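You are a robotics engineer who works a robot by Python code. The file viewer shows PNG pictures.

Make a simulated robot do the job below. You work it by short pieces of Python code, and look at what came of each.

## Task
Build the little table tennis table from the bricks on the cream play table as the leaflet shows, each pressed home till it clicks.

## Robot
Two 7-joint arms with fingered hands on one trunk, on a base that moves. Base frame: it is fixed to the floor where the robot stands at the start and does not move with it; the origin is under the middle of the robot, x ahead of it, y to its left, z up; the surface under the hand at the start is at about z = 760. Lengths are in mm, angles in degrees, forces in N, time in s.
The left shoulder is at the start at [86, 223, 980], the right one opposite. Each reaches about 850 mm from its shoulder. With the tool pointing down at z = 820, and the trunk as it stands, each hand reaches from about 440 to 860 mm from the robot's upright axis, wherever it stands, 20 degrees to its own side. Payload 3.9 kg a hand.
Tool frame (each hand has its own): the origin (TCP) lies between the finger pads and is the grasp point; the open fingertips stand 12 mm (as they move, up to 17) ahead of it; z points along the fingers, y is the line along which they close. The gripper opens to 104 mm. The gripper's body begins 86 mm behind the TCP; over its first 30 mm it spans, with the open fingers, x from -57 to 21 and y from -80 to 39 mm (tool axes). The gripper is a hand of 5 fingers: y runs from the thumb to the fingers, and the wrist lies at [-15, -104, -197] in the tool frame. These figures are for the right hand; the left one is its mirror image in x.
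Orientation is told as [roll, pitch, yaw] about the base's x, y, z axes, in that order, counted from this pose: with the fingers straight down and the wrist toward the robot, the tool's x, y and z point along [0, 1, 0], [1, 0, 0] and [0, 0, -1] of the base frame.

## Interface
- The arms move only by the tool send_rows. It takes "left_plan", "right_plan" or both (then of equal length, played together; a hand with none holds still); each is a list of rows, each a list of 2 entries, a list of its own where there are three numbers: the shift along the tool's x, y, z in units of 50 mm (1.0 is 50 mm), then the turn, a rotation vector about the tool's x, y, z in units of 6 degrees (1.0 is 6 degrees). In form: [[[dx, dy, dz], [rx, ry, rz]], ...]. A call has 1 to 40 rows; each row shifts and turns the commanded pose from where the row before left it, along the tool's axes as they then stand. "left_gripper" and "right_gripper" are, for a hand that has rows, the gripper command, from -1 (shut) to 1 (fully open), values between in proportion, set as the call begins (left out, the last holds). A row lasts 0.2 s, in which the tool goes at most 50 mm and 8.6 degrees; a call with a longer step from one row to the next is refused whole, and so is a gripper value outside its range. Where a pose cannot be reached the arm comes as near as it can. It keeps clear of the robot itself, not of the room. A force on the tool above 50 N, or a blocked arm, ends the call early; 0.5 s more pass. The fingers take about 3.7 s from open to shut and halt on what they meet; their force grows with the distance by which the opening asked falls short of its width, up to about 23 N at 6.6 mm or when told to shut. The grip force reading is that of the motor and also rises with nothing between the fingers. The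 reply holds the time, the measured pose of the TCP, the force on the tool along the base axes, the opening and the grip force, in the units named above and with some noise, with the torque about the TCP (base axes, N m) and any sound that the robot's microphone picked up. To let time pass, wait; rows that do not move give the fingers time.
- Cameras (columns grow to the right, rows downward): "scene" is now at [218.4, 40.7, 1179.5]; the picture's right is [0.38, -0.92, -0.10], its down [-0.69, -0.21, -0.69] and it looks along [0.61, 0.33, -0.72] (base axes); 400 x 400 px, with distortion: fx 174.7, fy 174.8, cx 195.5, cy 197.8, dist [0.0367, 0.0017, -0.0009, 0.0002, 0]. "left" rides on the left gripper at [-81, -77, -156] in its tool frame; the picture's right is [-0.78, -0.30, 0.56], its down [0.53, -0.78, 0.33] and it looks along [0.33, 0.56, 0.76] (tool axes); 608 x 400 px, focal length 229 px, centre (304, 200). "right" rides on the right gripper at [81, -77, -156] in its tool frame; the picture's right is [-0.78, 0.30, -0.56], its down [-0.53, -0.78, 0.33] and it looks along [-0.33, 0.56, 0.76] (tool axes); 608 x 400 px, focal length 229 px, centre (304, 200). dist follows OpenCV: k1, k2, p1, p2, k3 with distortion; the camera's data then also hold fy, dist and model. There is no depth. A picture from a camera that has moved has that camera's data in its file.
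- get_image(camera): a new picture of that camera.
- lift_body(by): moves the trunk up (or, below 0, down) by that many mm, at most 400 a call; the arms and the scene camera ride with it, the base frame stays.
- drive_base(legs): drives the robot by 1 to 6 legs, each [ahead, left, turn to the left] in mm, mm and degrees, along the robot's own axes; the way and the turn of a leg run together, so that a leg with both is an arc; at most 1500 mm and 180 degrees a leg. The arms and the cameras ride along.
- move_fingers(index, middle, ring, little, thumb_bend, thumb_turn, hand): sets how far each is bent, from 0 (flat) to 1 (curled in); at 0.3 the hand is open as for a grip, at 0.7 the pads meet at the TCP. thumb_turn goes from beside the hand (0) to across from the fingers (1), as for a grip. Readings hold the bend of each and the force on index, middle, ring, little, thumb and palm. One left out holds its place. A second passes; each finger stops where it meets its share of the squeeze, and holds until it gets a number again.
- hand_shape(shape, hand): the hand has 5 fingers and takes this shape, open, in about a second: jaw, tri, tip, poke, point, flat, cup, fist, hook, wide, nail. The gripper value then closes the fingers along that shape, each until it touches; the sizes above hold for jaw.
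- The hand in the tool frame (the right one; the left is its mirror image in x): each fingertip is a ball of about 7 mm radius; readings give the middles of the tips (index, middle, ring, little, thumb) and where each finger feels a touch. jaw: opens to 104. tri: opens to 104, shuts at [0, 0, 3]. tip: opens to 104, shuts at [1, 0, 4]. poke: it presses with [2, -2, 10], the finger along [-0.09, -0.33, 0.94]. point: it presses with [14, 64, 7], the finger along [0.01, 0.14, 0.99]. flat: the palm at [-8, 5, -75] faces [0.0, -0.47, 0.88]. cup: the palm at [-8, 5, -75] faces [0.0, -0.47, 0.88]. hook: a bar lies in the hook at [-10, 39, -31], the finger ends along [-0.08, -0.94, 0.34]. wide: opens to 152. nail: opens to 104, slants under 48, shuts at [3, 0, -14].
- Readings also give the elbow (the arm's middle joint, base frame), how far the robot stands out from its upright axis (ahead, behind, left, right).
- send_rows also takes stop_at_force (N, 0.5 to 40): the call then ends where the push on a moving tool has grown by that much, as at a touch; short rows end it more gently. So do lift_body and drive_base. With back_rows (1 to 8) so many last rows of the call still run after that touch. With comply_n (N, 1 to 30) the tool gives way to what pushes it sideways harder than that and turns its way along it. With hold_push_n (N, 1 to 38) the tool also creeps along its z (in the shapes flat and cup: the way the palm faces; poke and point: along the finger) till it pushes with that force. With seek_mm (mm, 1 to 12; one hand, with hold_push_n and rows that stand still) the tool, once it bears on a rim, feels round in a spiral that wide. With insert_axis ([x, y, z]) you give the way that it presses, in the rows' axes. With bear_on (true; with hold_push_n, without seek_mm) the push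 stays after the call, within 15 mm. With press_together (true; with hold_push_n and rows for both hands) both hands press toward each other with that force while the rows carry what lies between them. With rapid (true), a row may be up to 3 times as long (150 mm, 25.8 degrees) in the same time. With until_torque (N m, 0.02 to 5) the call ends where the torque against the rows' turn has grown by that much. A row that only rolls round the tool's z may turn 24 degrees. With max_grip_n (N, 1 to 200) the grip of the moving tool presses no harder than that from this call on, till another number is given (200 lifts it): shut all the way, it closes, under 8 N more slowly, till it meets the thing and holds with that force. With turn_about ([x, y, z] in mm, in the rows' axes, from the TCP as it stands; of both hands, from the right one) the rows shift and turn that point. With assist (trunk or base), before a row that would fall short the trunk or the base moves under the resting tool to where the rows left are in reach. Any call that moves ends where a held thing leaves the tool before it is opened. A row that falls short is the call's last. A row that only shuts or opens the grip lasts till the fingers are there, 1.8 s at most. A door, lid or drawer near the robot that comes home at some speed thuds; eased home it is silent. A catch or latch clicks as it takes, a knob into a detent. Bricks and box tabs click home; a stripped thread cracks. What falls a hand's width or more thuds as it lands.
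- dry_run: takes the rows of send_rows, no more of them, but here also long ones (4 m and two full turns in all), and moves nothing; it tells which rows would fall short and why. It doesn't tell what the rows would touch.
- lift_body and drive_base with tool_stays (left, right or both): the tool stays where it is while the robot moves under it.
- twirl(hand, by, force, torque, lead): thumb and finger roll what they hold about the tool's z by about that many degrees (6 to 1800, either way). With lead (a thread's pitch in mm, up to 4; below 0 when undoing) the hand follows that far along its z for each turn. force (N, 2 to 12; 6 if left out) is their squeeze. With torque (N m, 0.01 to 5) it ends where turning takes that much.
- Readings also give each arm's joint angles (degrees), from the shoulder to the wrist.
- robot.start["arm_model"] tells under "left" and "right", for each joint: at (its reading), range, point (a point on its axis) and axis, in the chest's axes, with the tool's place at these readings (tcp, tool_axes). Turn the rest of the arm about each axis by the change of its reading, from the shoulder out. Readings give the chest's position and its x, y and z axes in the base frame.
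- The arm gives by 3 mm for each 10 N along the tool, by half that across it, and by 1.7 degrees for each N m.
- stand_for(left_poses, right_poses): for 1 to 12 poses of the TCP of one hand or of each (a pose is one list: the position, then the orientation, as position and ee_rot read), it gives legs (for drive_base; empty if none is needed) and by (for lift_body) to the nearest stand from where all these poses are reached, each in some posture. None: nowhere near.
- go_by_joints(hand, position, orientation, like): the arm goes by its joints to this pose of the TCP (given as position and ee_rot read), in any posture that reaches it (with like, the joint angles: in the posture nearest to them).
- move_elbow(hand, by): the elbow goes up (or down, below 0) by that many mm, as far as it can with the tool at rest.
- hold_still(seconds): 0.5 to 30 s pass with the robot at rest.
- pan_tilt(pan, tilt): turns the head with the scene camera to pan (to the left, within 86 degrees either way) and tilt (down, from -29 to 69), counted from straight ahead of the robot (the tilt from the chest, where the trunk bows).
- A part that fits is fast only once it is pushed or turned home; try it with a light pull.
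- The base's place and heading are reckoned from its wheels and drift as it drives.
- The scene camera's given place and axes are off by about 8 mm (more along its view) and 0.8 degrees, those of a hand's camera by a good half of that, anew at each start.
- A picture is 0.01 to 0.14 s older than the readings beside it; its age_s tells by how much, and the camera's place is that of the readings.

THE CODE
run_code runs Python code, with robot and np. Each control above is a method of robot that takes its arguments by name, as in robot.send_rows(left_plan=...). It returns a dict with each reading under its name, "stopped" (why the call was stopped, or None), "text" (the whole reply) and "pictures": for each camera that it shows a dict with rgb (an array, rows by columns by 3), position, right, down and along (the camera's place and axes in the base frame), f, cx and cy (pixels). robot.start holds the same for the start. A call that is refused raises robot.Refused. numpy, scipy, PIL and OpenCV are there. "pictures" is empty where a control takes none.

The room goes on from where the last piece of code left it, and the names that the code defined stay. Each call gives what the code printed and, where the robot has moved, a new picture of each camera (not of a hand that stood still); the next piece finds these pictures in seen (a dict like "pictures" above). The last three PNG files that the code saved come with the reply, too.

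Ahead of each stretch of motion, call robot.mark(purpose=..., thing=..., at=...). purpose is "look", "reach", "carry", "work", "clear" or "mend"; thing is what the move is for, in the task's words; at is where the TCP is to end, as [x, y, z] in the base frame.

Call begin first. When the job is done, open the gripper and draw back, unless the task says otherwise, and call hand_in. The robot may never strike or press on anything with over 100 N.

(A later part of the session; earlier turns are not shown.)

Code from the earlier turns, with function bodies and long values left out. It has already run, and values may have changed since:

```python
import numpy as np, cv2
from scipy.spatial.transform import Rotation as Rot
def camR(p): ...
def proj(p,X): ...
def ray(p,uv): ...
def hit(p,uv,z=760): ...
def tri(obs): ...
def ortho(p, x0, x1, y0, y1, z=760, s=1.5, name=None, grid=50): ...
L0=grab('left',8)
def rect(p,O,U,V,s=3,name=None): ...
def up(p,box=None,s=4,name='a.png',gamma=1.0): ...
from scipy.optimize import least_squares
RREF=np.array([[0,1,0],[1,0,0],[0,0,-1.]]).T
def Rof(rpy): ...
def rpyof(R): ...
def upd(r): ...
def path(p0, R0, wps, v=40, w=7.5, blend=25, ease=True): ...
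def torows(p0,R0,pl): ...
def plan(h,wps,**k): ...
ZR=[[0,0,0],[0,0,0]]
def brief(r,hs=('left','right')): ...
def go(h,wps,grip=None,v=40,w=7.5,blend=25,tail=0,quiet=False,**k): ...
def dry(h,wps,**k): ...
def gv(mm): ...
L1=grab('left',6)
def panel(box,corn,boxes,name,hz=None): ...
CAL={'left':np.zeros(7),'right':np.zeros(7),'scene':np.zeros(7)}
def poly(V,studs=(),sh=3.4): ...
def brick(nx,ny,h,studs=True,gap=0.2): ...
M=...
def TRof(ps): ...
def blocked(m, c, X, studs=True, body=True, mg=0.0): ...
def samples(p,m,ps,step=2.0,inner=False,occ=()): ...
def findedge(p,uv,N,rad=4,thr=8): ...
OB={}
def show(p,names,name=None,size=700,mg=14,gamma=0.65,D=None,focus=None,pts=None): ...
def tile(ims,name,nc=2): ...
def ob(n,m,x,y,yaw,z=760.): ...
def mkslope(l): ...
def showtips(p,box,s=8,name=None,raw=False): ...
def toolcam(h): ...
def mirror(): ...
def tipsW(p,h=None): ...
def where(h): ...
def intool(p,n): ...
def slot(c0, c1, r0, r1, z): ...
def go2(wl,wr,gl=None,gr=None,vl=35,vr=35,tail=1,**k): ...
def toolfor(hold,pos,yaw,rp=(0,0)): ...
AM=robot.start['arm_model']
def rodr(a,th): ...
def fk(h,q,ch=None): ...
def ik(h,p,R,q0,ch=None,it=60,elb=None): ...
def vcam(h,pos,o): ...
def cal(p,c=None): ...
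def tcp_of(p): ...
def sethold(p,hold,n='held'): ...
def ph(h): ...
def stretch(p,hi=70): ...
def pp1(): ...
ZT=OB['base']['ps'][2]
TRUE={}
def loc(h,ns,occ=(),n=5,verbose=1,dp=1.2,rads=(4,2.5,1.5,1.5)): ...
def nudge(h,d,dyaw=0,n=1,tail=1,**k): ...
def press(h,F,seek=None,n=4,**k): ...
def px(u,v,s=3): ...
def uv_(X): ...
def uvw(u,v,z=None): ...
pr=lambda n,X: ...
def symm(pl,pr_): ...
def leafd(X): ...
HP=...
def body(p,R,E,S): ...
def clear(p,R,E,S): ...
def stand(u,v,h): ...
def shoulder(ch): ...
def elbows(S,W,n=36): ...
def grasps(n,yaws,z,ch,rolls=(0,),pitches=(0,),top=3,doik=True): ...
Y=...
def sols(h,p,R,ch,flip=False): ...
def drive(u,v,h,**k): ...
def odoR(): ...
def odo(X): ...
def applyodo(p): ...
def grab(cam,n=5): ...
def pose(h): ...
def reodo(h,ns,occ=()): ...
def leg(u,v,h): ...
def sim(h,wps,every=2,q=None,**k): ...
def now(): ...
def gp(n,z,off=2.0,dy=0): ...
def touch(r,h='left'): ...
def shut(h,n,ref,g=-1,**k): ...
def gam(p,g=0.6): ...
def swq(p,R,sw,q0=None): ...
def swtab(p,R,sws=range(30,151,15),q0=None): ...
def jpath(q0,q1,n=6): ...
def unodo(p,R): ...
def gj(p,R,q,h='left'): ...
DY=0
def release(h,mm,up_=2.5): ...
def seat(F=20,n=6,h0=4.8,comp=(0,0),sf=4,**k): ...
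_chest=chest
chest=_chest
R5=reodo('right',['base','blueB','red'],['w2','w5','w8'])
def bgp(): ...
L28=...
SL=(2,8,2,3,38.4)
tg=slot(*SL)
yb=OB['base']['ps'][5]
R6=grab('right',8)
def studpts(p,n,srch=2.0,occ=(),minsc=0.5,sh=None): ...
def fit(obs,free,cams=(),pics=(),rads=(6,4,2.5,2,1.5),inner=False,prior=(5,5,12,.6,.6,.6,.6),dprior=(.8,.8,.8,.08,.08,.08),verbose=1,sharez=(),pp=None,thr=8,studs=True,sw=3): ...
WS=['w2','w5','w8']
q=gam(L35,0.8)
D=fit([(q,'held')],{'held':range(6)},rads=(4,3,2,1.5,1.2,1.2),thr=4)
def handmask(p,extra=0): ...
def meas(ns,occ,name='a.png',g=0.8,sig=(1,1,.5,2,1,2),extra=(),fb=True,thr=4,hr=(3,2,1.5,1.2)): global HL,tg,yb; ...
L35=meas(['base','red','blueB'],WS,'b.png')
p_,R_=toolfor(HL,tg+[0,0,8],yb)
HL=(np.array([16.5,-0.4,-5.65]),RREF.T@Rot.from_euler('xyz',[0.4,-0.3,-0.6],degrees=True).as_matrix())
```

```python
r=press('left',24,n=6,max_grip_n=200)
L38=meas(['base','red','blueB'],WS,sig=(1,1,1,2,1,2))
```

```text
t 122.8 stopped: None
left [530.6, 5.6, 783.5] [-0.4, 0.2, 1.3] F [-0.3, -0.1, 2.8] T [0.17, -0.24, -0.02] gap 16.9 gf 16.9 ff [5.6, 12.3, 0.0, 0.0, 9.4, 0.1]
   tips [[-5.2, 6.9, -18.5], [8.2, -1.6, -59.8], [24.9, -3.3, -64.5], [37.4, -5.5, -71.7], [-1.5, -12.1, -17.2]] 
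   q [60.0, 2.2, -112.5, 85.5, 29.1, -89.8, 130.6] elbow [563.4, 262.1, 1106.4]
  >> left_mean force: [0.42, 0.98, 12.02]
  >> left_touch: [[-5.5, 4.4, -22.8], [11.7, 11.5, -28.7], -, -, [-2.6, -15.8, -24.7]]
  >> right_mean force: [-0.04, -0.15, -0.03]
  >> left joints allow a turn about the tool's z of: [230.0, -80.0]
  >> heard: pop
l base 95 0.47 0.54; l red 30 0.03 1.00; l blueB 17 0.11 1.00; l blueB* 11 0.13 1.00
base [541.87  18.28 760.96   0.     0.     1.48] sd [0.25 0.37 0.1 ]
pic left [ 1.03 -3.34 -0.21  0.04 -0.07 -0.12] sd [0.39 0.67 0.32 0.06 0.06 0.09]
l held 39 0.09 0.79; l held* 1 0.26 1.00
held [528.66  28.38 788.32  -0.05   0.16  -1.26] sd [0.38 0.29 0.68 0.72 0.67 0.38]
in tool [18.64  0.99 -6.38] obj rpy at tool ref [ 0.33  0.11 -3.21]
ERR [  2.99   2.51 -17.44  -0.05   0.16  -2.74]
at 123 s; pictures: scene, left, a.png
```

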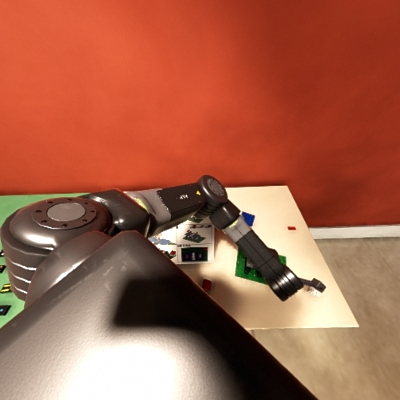

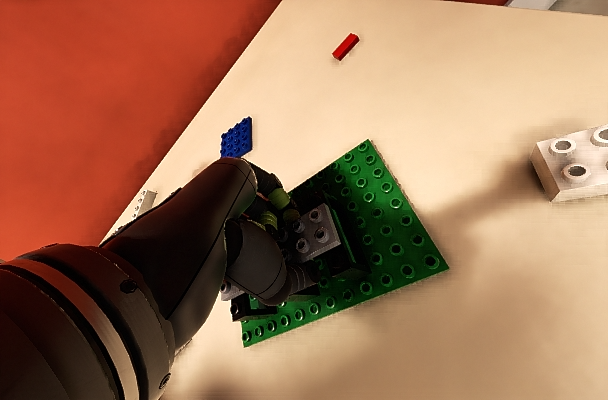

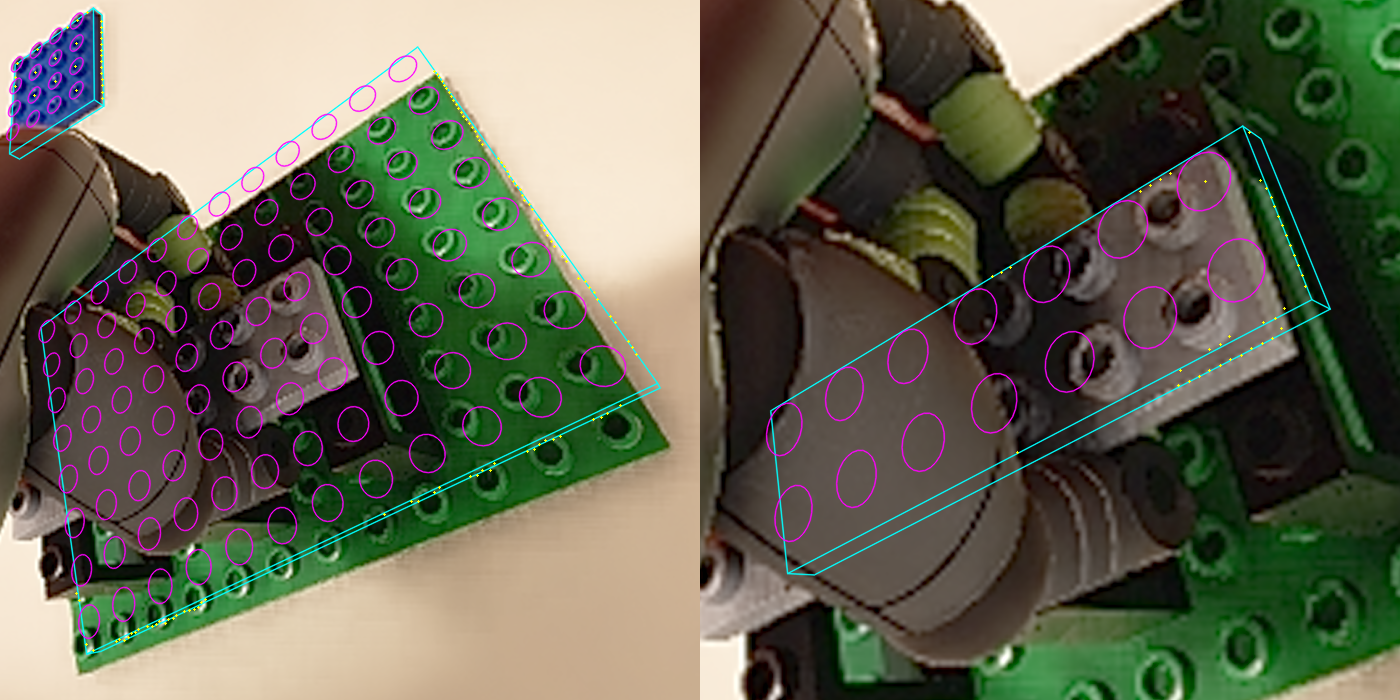

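```python
R7=grab('right',8);R7['d']=R5['d'].copy();S7=grab('scene',8)
OB['base']['ps'][:]=[532,18.3,ZT,0,0,-2]
pg=gam(L38,0.85)
D=fit([(pg,'base'),(pg,'red'),(pg,'blueB')],{'base':[0,1,5]},rads=(6,4,3,2),thr=6)
D=fit([(pg,'base',WS),(pg,'red'),(pg,'blueB')],{'base':range(6)},rads=(3,2,1.5,1.2),thr=6)
OB['bk']=dict(m=M['black'],ps=np.r_[slot(*SL),OB['base']['ps'][3:]],slot=SL)
tile([show(pg,['base'],D=D,gamma=0.5),show(pg,WS+['bk'],gamma=0.45)],'a.png')
up(L38,(200,150,400,360),6,'b.png',0.45);up(R7,(90,30,250,170),7,'c.png',0.5);
```

```text
l base 170 0.22 0.74; l base* 31 0.18 0.97; l red 30 0.03 1.00; l blueB 17 0.11 1.00; l blueB* 12 0.15 0.96
base [532.75  20.4  760.96   0.     0.    -1.17] sd [0.03 0.02 0.02]
l base 166 0.16 0.97; l base* 29 0.15 0.78; l red 30 0.03 1.00; l blueB 17 0.11 1.00; l blueB* 11 0.13 1.00
base [533.22  20.57 760.38   0.74  -0.08  -0.87] sd [0.04 0.03 0.09 0.08 0.11 0.03]
at 123 s; pictures: a.png, b.png, c.png
```

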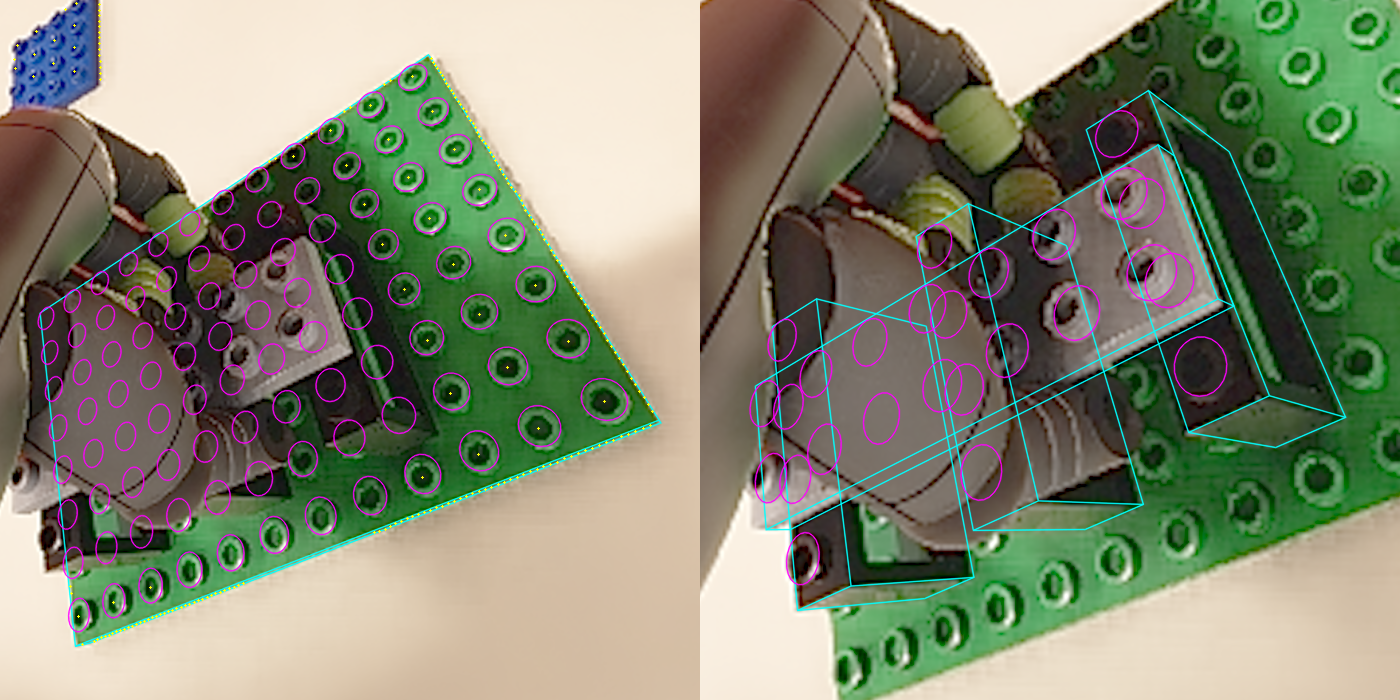

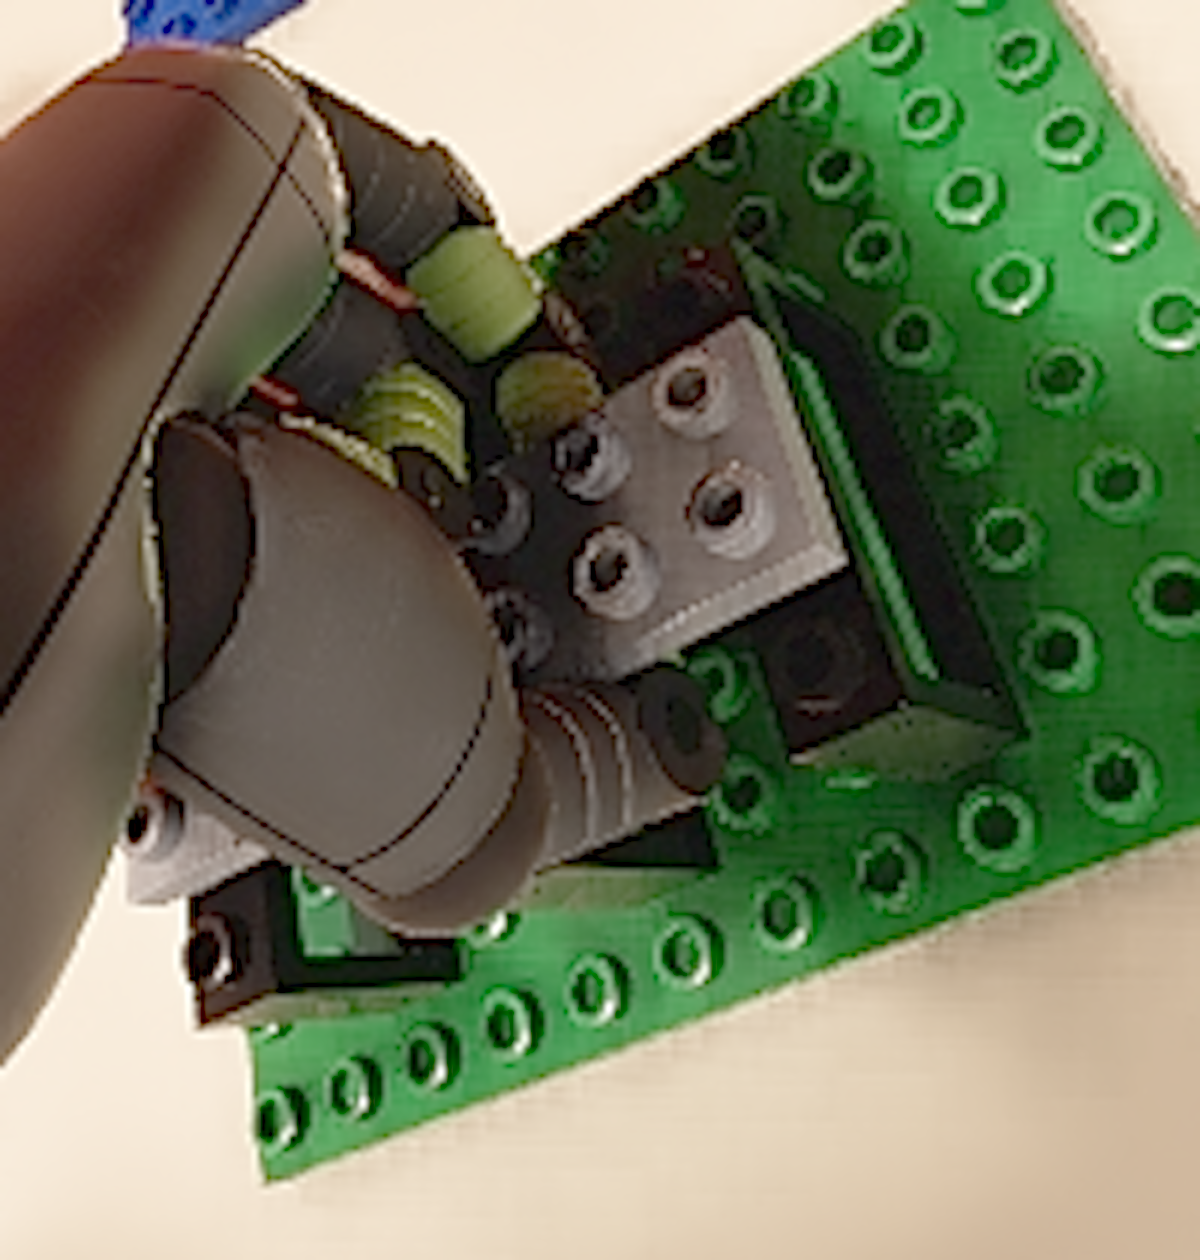

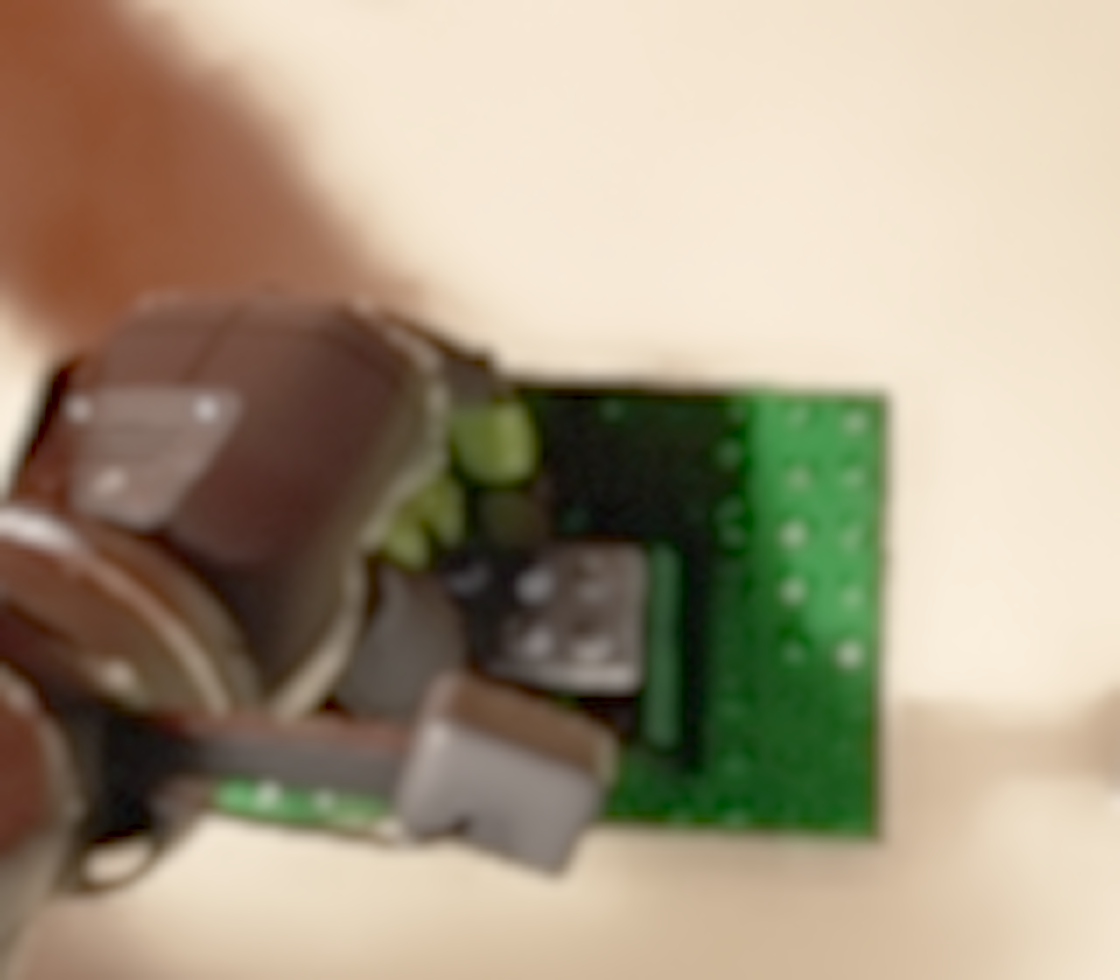

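```python
robot.mark(purpose="mend",thing="long black plate",at=[522,6,815])
t,R=pose('left');dz=lambda z:[(R.T@[0,0,z]/50).tolist(),[0,0,0]]
r=upd(robot.send_rows(left_plan=[ZR,ZR,dz(1),dz(1),dz(1),dz(0.5),ZR,ZR],left_gripper=gv(54)));brief(r,['left'])
OB['base']['ps'][2:5]=[ZT,0,0]
def look(ns=('base','red','blueB'),occ=(),fb=True,rads=(6,4,3,2,1.5,1.2)):
    p=grab('left',8);p['mask2']=handmask(p);p['mask']=handmask(p,6);pg=gam(p,0.85)
    pg['D']=fit([(pg,k,list(occ)) for k in ns],{'base':[0,1,5]} if fb else {},pics=[pg],dprior=(2,2,1.2,.1,.1,.15),rads=rads,thr=6);TRUE['left']=pg;return pg
L39=look(occ=WS+['bk']);ph(intool(L39,'bk'))
tile([show(L39,['base'],D=L39['D'],gamma=0.5),show(L39,['bk'],gamma=0.45,pts=tipsW(L39)[[0,4]],mg=30)],'a.png')
```

```text
t 125.7 stopped: None
left [531.2, 6.8, 785.7] [-0.6, 0.3, 1.5] F [0.1, -0.6, 1.0] T [0.01, -0.01, 0.03] gap 53.6 gf 0.0 ff [0.0, 0.3, 0.1, 0.0, 0.0, 0.0]
   tips [[-0.1, 33.7, -9.9], [9.3, -2.3, -46.0], [24.8, -6.3, -55.3], [36.4, -9.2, -61.3], [-0.8, -34.9, -9.9]] 
   q [60.2, 2.4, -112.1, 86.1, 29.3, -89.9, 130.5] elbow [566.4, 263.1, 1108.1]
  >> left_mean force: [0.26, -0.2, 0.06]
  >> left_touch: [-, [9.6, -2.4, -25.7], -, -, -]
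  >> right_mean force: [0.06, -0.02, 0.3]
  >> left joints allow a turn about the tool's z of: [230.0, -80.0]
l base 112 0.33 0.71; l red 30 0.04 1.00; l blueB 17 0.16 1.00; l blueB* 11 0.10 1.00
base [531.12  23.26 760.96   0.     0.    -0.22] sd [0.24 0.39 0.1 ]
pic left [ 0.56 -2.99 -0.27  0.08 -0.04 -0.22] sd [0.43 0.69 0.38 0.06 0.08 0.09]
in tool [ 22.36 -11.84 -20.33] obj rpy at tool ref [ 0.53 -0.32 -2.22]
at 126 s; pictures: scene, left, a.png
```

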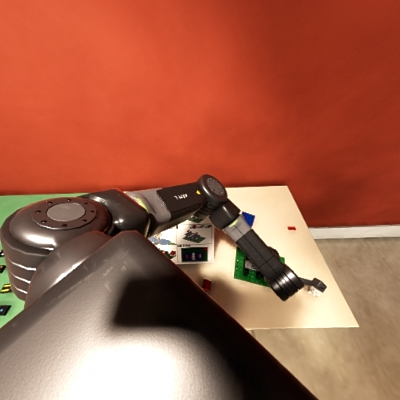

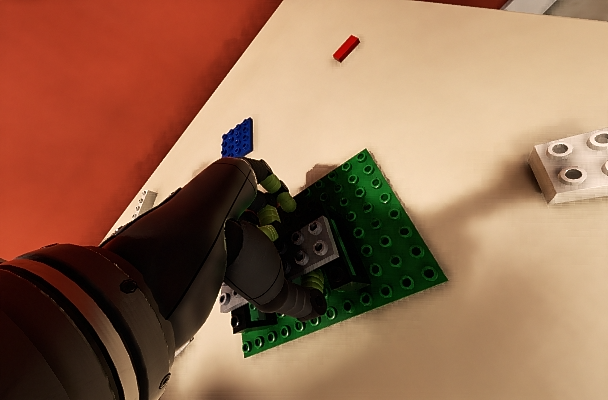

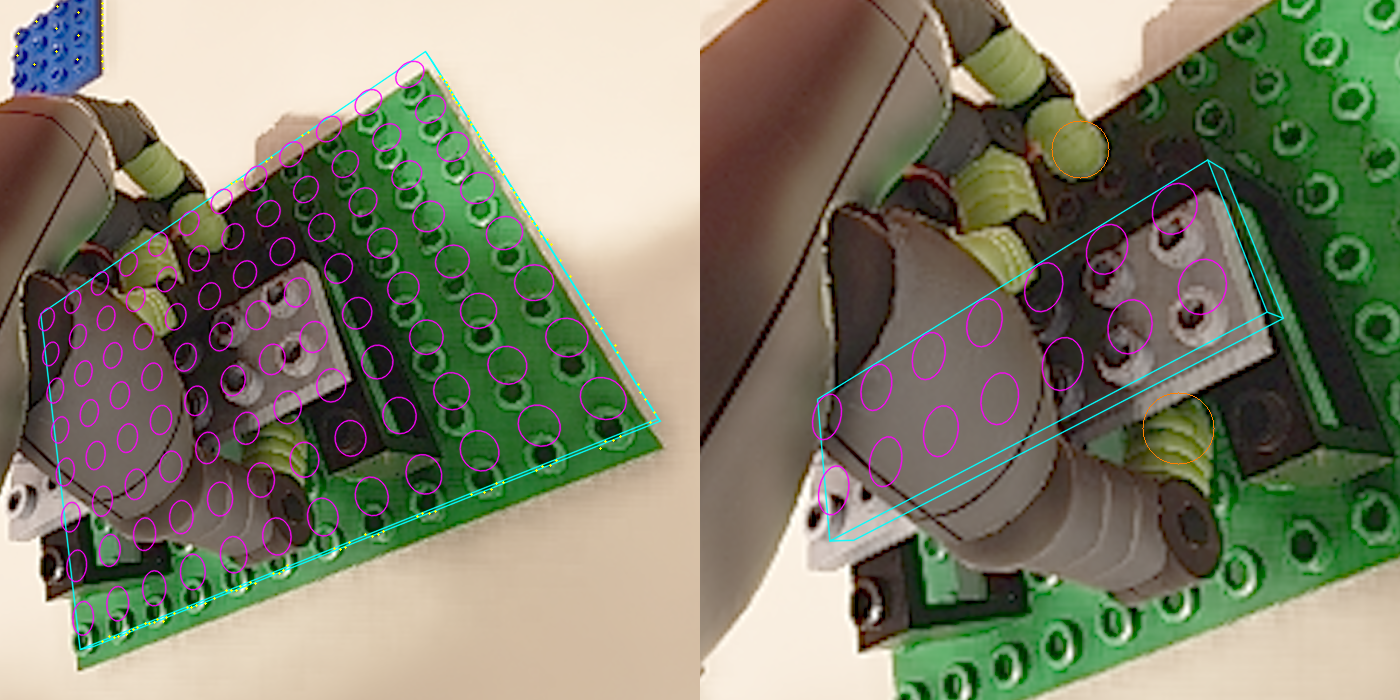

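```python
OB['base']['ps'][:]=[525.5,24.5,ZT,0,0,-1]
L39=look(occ=WS+['bk']);hb=intool(L39,'bk');ph(hb)
tile([show(L39,['base'],D=L39['D'],gamma=0.5),show(L39,['bk'],gamma=0.45,pts=tipsW(L39)[[0,4]],mg=30)],'b.png')
good=[d for d in L39['D'] if d[1]=='base' and d[6]]
if good and len(good[0][2])>6*20:
    t,R=pose('left');d=R@[0,hb[0][1],0]
    r=go('left',[(t+[0,0,3],None),(t+d+[0,0,4],None),(t+d+[0,0,36],None)],v=6,blend=2,stop_at_force=4,tail=1)
    L40=look(occ=WS+['bk']);OB['held']['ps'][:]=OB['bk']['ps']+[0,0,2,0,0,0]
    D=fit([(L40,'held')],{'held':[2,3,4]},rads=(3,2,1.5,1.2),thr=4);print(OB['held']['ps']-OB['bk']['ps'])
    tile([show(L40,['base'],D=L40['D'],gamma=0.5),show(L40,['held'],D=D,gamma=0.45,mg=30)],'a.png')
```

```text
l base 195 0.14 0.86; l base* 34 0.17 0.94; l red 30 0.04 1.00; l blueB 17 0.16 1.00; l blueB* 11 0.14 0.95
base [525.29  26.27 760.96   0.     0.    -0.49] sd [0.22 0.35 0.07]
pic left [ 0.67 -1.66  0.48 -0.06  0.07 -0.38] sd [0.34 0.57 0.14 0.05 0.04 0.08]
in tool [ 24.81 -17.67 -19.94] obj rpy at tool ref [ 0.67 -0.43 -2.33]
t 128.4 stopped: None
left [513.5, 5.6, 822.0] [-0.6, 0.3, 1.5] F [-0.6, 0.1, -0.7] T [-0.01, 0.03, 0.01] gap 53.6 gf 0.0 ff [0.1, 0.0, 0.1, 0.0, 0.0, 0.0]
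   tips [[-0.1, 33.7, -9.9], [8.7, -3.4, -47.3], [24.8, -6.3, -55.3], [36.4, -9.2, -61.3], [-0.8, -34.9, -9.9]] 
   q [62.4, 2.4, -110.2, 92.9, 31.5, -96.1, 131.7] elbow [564.6, 258.2, 1119.7]
  >> left joints allow a turn about the tool's z of: [250.0, -70.0]
l base 64 0.08 0.92; l base* 24 0.13 0.94; l red 24 0.05 1.00; l blueB 18 0.13 1.00; l blueB* 11 0.09 1.00
base [529.45  24.62 760.96   0.     0.    -1.34] sd [0.29 0.38 0.09]
pic left [-0.21 -2.76  0.3  -0.    0.06 -0.22] sd [0.48 0.7  0.25 0.06 0.06 0.09]
l held 46 0.33 0.65; l held* 4 0.17 1.00
held [513.64  32.99 804.97  -0.61   7.64  -1.34] sd [0.3  0.27 0.6 ]
[ 0.          0.         -0.7911741  -0.61215928  7.63990799  0.        ]
at 128 s; pictures: scene, left, b.png, a.png
```

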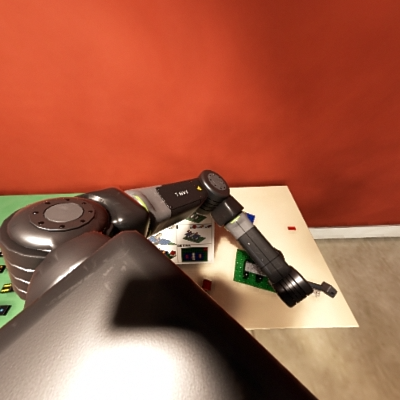

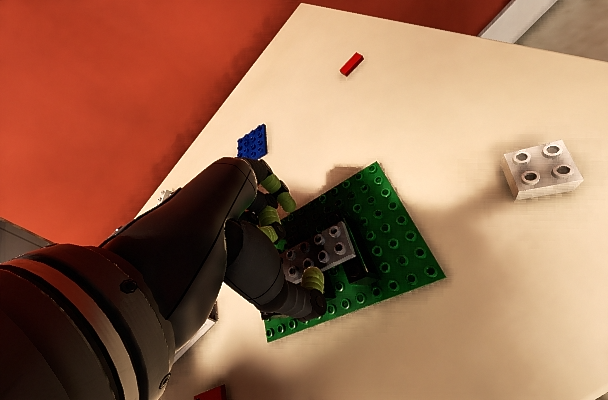

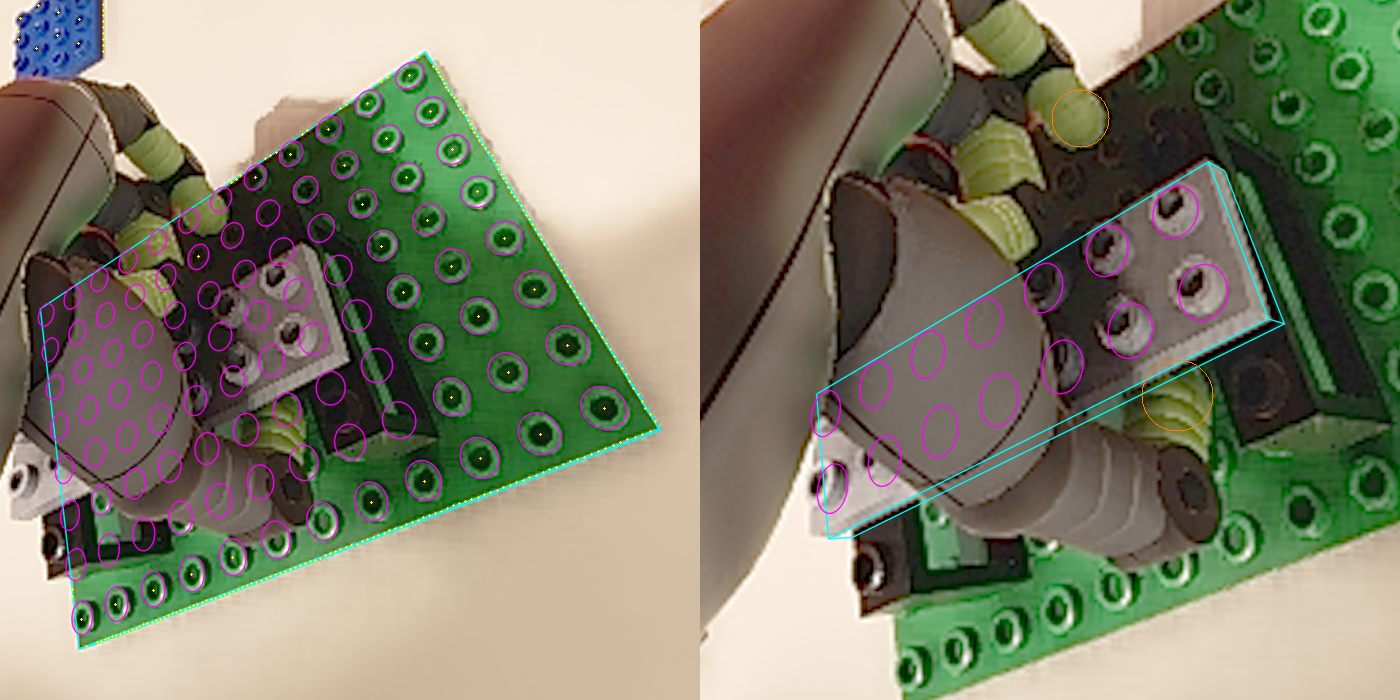

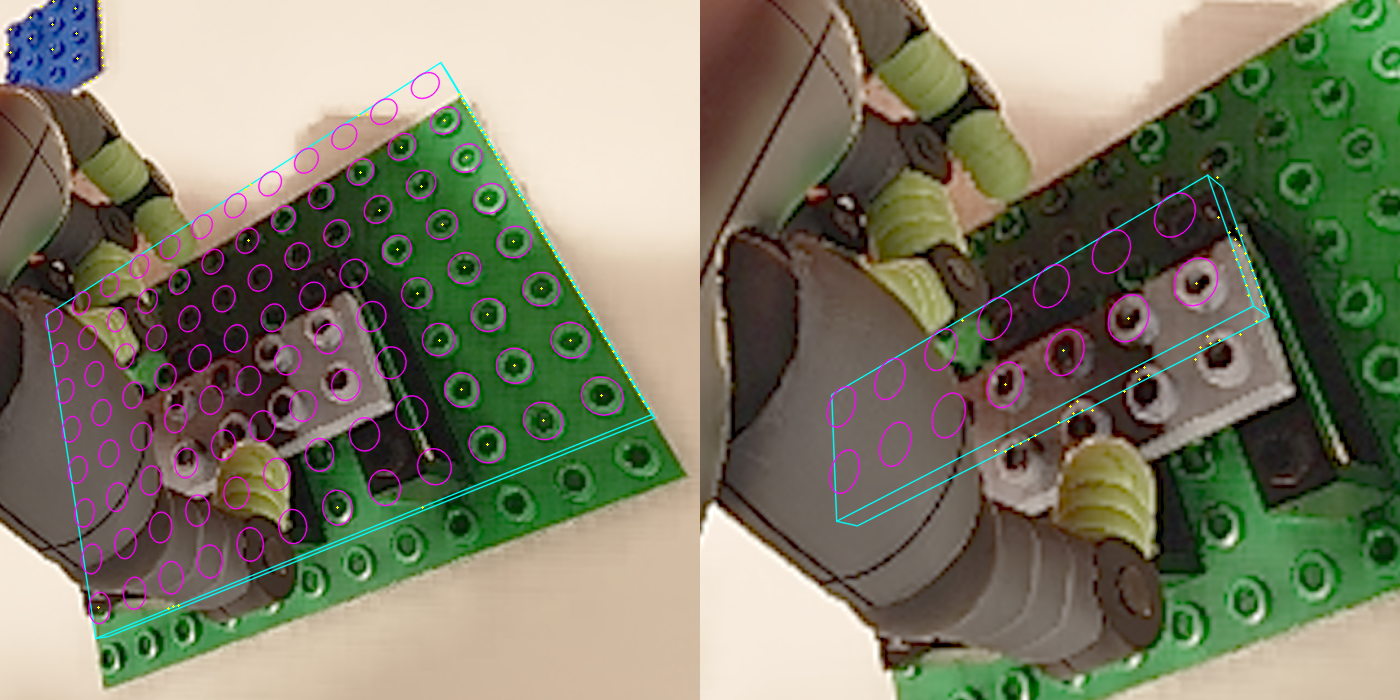

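```python
OB['base']['ps'][:2]+=[-16,0.4]
L40=look(occ=WS+['bk']);OB['held']['ps'][:]=OB['bk']['ps']+[0,0,3,0,0,0];h0=OB['held']['ps'].copy()
D=fit([(L40,'held')],{'held':range(6)},rads=(3,2,1.5,1.2),thr=4,pp=lambda:(OB['held']['ps']-h0)/[2,2,2,1,2,2]);print(OB['held']['ps']-OB['bk']['ps'])
R8=grab('right',8);R8['d']=R5['d'].copy()
tile([show(L40,['base'],D=L40['D'],gamma=0.5),show(L40,['held','w8'],D=D,gamma=0.45,mg=10),show(R8,['held','w8','base'],gamma=0.45),show(R8,[],focus=['held'],gamma=0.45)],'a.png')
```

```text
l base 180 0.12 0.87; l base* 37 0.19 0.91; l red 24 0.05 1.00; l blueB 18 0.11 1.00; l blueB* 10 0.12 1.00
base [513.98  25.41 760.96   0.     0.    -1.48] sd [0.25 0.37 0.08]
pic left [ 0.21 -1.94  0.85 -0.09  0.17 -0.29] sd [0.43 0.64 0.17 0.05 0.05 0.08]
l held 74 0.12 0.82; l held* 8 0.14 0.94
held [498.31  33.88 807.49  -0.6    7.63  -1.61] sd [0.19 0.2  0.35 0.36 0.38 0.19]
[ 0.1157793   0.0613848   1.73312641 -0.60323236  7.6307865  -0.12198009]
at 128 s; pictures: a.png
```

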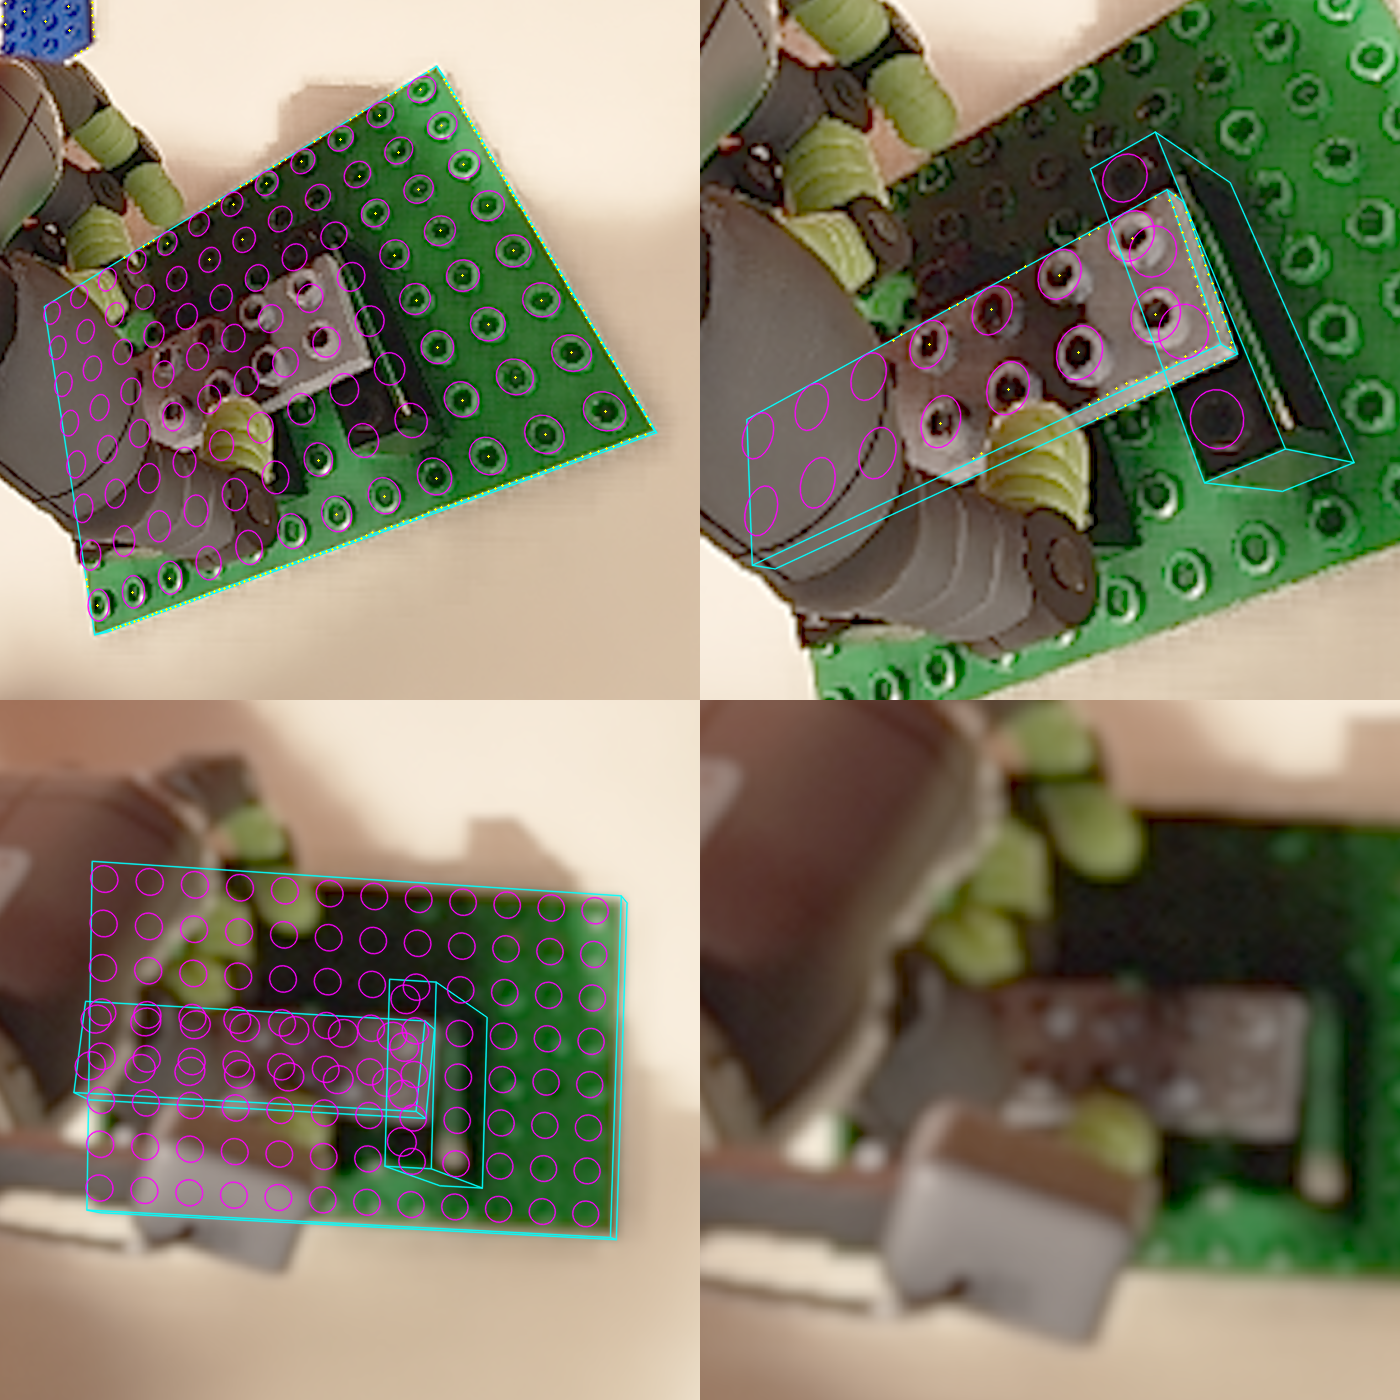

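```python
yb=OB['base']['ps'][5];pc=slot(5,5,2,3,38.4+6.4+4.5);o=(0,0,yb);pt=pc-Rof(o)@[-1.8,0,-5.5]
robot.mark(purpose="work",thing="long black plate",at=np.round(unodo(pt,R)[0]).tolist())
r=go('left',[(pt+[0,0,11],o)],v=10,grip=gv(13),tail=5)
r=go('left',[(pt-[0,0,1],o)],v=3,stop_at_force=3)
r=press('left',28,n=7)
L41=look(occ=WS+['bk']);OB['held']['ps'][:]=OB['bk']['ps'];h0=OB['held']['ps'].copy()
D=fit([(L41,'held')],{'held':range(6)},rads=(3,2,1.5,1.2),thr=4,pp=lambda:(OB['held']['ps']-h0)/[1,1,2,1,3,1]);print(OB['held']['ps']-OB['bk']['ps'])
tile([show(L41,['base'],D=L41['D'],gamma=0.5),show(L41,['bk','w8'],gamma=0.45,mg=10)],'a.png')
```

```text
t 130.5 stopped: None
left [501.6, 32.7, 822.3] [0.0, 0.0, -1.6] F [1.0, -0.5, 0.0] T [0.0, -0.05, -0.01] gap 13.9 gf 0.0 ff [0.2, 0.1, 0.0, 0.0, 0.1, 0.1]
   tips [[-3.4, 13.6, -13.8], [8.4, -4.2, -47.0], [24.8, -6.3, -55.3], [37.2, -7.8, -61.7], [-2.5, -14.3, -15.1]] 
   q [62.4, 5.6, -112.1, 99.5, 29.4, -97.7, 132.4] elbow [577.7, 276.8, 1118.5]
  >> left_mean force: [0.07, 0.15, 0.04]
  >> right_mean force: [-0.05, 0.05, 0.18]
  >> left joints allow a turn about the tool's z of: [260.0, -60.0]
t 132.0 stopped: None
left [500.5, 27.8, 811.1] [0.1, 0.1, -2.6] F [-0.6, 0.2, 1.5] T [-0.01, -0.03, 0.0] gap 13.9 gf 0.1 ff [0.0, 0.0, 0.0, 0.0, 1.5, 0.0]
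   tips [[-3.4, 13.6, -13.8], [8.4, -4.2, -47.0], [24.8, -6.3, -55.3], [37.2, -7.8, -61.7], [-2.5, -14.3, -15.1]] 
   q [61.4, 4.8, -112.8, 97.5, 28.4, -96.1, 131.6] elbow [570.7, 273.2, 1116.5]
  >> left_touch: [-, -, -, -, [0.9, -9.0, -8.2]]
  >> left joints allow a turn about the tool's z of: [260.0, -60.0]
t 134.0 stopped: None
left [501.4, 27.2, 803.2] [-0.3, -0.6, -2.5] F [0.1, 1.7, 26.5] T [0.01, 0.02, -0.03] gap 13.5 gf 2.4 ff [13.5, 0.0, 0.0, 0.0, 12.9, 0.1]
   tips [[-3.9, 10.8, -16.4], [7.4, -2.7, -55.3], [24.8, -6.0, -62.5], [36.4, -6.9, -68.2], [-2.1, -9.4, -19.5]] 
   q [60.2, 4.4, -113.0, 95.7, 26.9, -95.2, 131.5] elbow [565.4, 272.8, 1109.9]
  >> left_mean force: [-1.3, 1.06, 19.06]
  >> left_touch: [[0.3, 11.7, -10.8], -, -, -, [2.2, -11.0, -12.5]]
  >> right_mean force: [0.09, -0.11, -0.03]
  >> left joints allow a turn about the tool's z of: [260.0, -70.0]
  >> heard: click
l base 159 0.15 0.87; l base* 41 0.12 0.94; l red 26 0.05 1.00; l blueB 19 0.16 1.00; l blueB* 13 0.17 1.00
base [513.76  24.94 760.96   0.     0.    -1.4 ] sd [0.25 0.38 0.08]
pic left [-0.65 -1.29  0.65  0.09  0.   -0.22] sd [0.37 0.65 0.14 0.05 0.04 0.08]
l held 83 0.11 0.78; l held* 6 0.18 0.92
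held [498.77  33.17 804.41  -0.79  -1.22  -1.67] sd [0.23 0.14 0.4  0.49 0.42 0.24]
[ 0.81118543 -0.15378582 -1.34415086 -0.7880462  -1.2192222  -0.26772691]
at 134 s; pictures: scene, left, a.png
```

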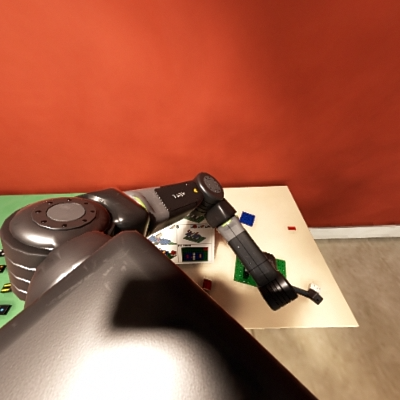

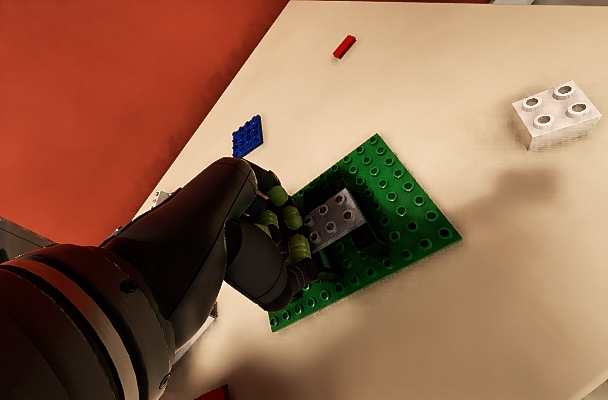

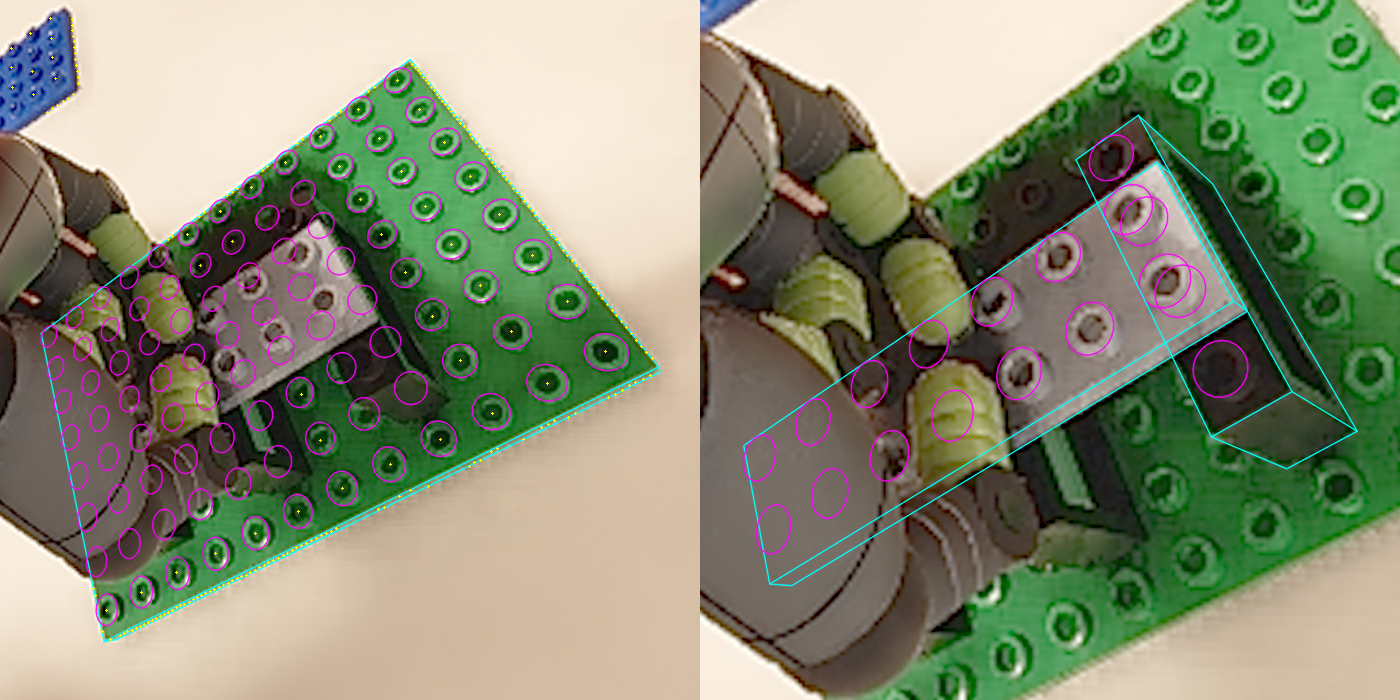

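```python
def pose(h):
    p=dict(robot.get_image(camera=h)['pictures'][h]);p['cam']=h;applyodo(p);q=TRUE.get(h)
    if q is not None and np.linalg.norm(q['position']-p['position'])<120 and q.get('d') is not None:p['d']=q['d']
    return tcp_of(p)
t,R=pose('left')
robot.mark(purpose="clear",thing="long black plate",at=np.round(unodo(t+[0,0,70],R)[0]).tolist())
r=go('left',[(t+[0,0,70],None)],v=25,grip=gv(66),tail=5)
BUILT=WS+['bk'];L42=look(occ=BUILT)
R9=loc('right',['base','blueB','red'],occ=BUILT,dp=2)
tile([show(L42,BUILT,gamma=0.5),show(R9,BUILT,gamma=0.5)],'a.png')
X,e=tri([(cal(L0),(251,330)),(cal(L1),(198,395)),(cal(L28),(201,366))]);print('ball',X,uv_(X),e);BALL=X
def best(p,R,ch,q0=[50,40,-80,90,40,-70,80]):
    global chest
    chest=lambda:ch;out=[]
    try:
        if 250<np.linalg.norm(p+R@HP[0,:3]-shoulder(ch))<615:
            for sw in(60,80,100,120,140):
                q,e,a,pts=swq(p,R,sw,q0);rg=np.array(AM['left']['range'])
                if e<1 and a<.5:out.append((sw,int(min((q-rg[:,0]).min(),(rg[:,1]-q).min())),int(min(clear(p,R,pts[3],pts[1])))))
    finally: chest=_chest
    return int(np.linalg.norm(p+R@HP[0,:3]-shoulder(ch))),out
for sd in[(150,20,-25),(170,-10,-15)]:
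    ch=stand(*sd);print(sd,np.round(uv_(shoulder(ch))))
    for n,dys in[('blueB',[0,90]),('blueA',[0,90]),('yellow',[0,-90]),('slope',[0,-90]),('clear',[0,-90])]:
        for dy in dys:print(' ',n,round(Y(n)+dy),best(OB[n]['ps'][:3]+[0,0,3],Rof((0,0,Y(n)+dy)),ch))
    print('  ball',best(BALL,Rof((0,0,45)),ch))
    for c_ in(2,8):print('  slot',c_,best(slot(c_,c_,2,3,48),Rof((0,0,-1)),ch))
```

```text
t 136.1 stopped: None
left [500.7, 27.4, 861.5] [0.1, -0.1, -2.6] F [0.3, -0.2, 0.5] T [0.03, -0.03, -0.05] gap 66.0 gf 0.1 ff [0.0, 0.1, 0.0, 0.1, 0.0, 0.1]
   tips [[-0.9, 40.1, 0.9], [7.5, -2.8, -46.6], [24.7, -7.4, -55.2], [37.4, -8.0, -62.1], [-0.6, -40.5, -1.0]] 
   q [64.9, 6.2, -108.3, 104.4, 31.7, -102.0, 130.1] elbow [584.0, 277.5, 1134.3]
  >> left_mean force: [0.27, 0.11, 0.04]
  >> right_mean force: [0.0, -0.09, 0.14]
  >> left joints allow a turn about the tool's z of: [120.0, -50.0]
l base 181 0.12 0.78; l base* 44 0.16 0.95; l red 20 0.05 1.00; l blueB 21 0.13 1.00; l blueB* 10 0.14 1.00
base [513.15  25.49 760.96   0.     0.    -1.47] sd [0.28 0.37 0.08]
pic left [ 1.36 -2.41 -0.18 -0.17  0.08 -0.17] sd [0.51 0.68 0.19 0.06 0.06 0.08]
r base 111 0.11 0.99; r blueB 29 0.07 1.00; r red 16 0.26 1.00
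pic right [ 0.08 -0.65 -1.66 -0.2   0.01 -0.16] sd [0.62 0.57 0.62 0.07 0.07 0.04]
ball [394.9131487  678.73624419 763.39051031] [565.75033995 544.57858666 763.39051031] [array([-0. , -0.4]), array([0.6, 0.3]), array([-0.5, -0.1])]
(150, 20, -25) [ 250.  213. 1277.]
  blueB -11 (577, [(60, 21, 32), (80, 40, 25), (100, 41, 22), (120, 39, 24), (140, 33, 30)])
  blueB 79 (675, [])
  blueA -18 (416, [(60, 15, 46), (80, 15, 46), (100, 15, 46), (120, 15, 46), (140, 15, 46)])
  blueA 72 (349, [(60, 12, 58), (80, 11, 58), (100, 13, 58), (120, 19, 58), (140, 16, 58)])
  yellow 76 (397, [(60, 4, 62), (80, 0, 62), (100, 14, 62), (120, 22, 62)])
  yellow -14 (483, [])
  slope 93 (416, [])
  slope 3 (342, [(60, 3, 19), (80, 22, 19), (100, 22, 19), (120, 22, 19), (140, 22, 19)])
  clear -19 (541, [(60, 1, 231), (80, 8, 192), (100, 13, 171), (120, 16, 172), (140, 15, 190)])
  clear -109 (584, [(60, 12, 179), (80, 16, 162), (100, 19, 153), (120, 19, 153), (140, 16, 163)])
  ball (483, [(60, 11, 28), (80, 11, 28), (100, 11, 28), (120, 11, 28), (140, 11, 28)])
  slot 2 (381, [(60, 7, 77), (80, 24, 77), (100, 30, 77), (120, 28, 77), (140, 29, 77)])
  slot 8 (432, [(60, 10, 169), (80, 24, 143), (100, 27, 122), (120, 24, 129), (140, 24, 159)])
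(170, -10, -15) [ 235.  198. 1277.]
  blueB -11 (581, [(60, 18, 36), (80, 33, 30), (100, 34, 28), (120, 32, 29), (140, 28, 33)])
  blueB 79 (675, [])
  blueA -18 (429, [(60, 9, 46), (80, 9, 46), (100, 9, 46), (120, 9, 46), (140, 9, 46)])
  blueA 72 (359, [(60, 23, 58), (80, 17, 58), (100, 18, 58), (120, 22, 58), (140, 25, 58)])
  yellow 76 (410, [(60, 13, 62), (80, 13, 62), (100, 20, 62), (120, 27, 62), (140, 30, 62)])
  yellow -14 (498, [])
  slope 93 (415, [])
  slope 3 (344, [(60, 3, 19), (80, 22, 19), (100, 22, 19), (120, 22, 19), (140, 22, 19)])
  clear -19 (532, [(60, 0, 209), (80, 3, 193), (100, 9, 173), (120, 12, 175), (140, 13, 195)])
  clear -109 (579, [(60, 5, 183), (80, 10, 166), (100, 13, 156), (120, 14, 157), (140, 12, 168)])
  ball (499, [(60, 43, 28), (80, 25, 28), (100, 32, 28), (120, 39, 28), (140, 47, 28)])
  slot 2 (379, [(60, 6, 77), (80, 21, 77), (100, 30, 77), (120, 30, 77), (140, 30, 77)])
  slot 8 (426, [(60, 9, 169), (80, 21, 148), (100, 29, 131), (120, 25, 141), (140, 25, 169)])
at 136 s; pictures: scene, left, a.png
```

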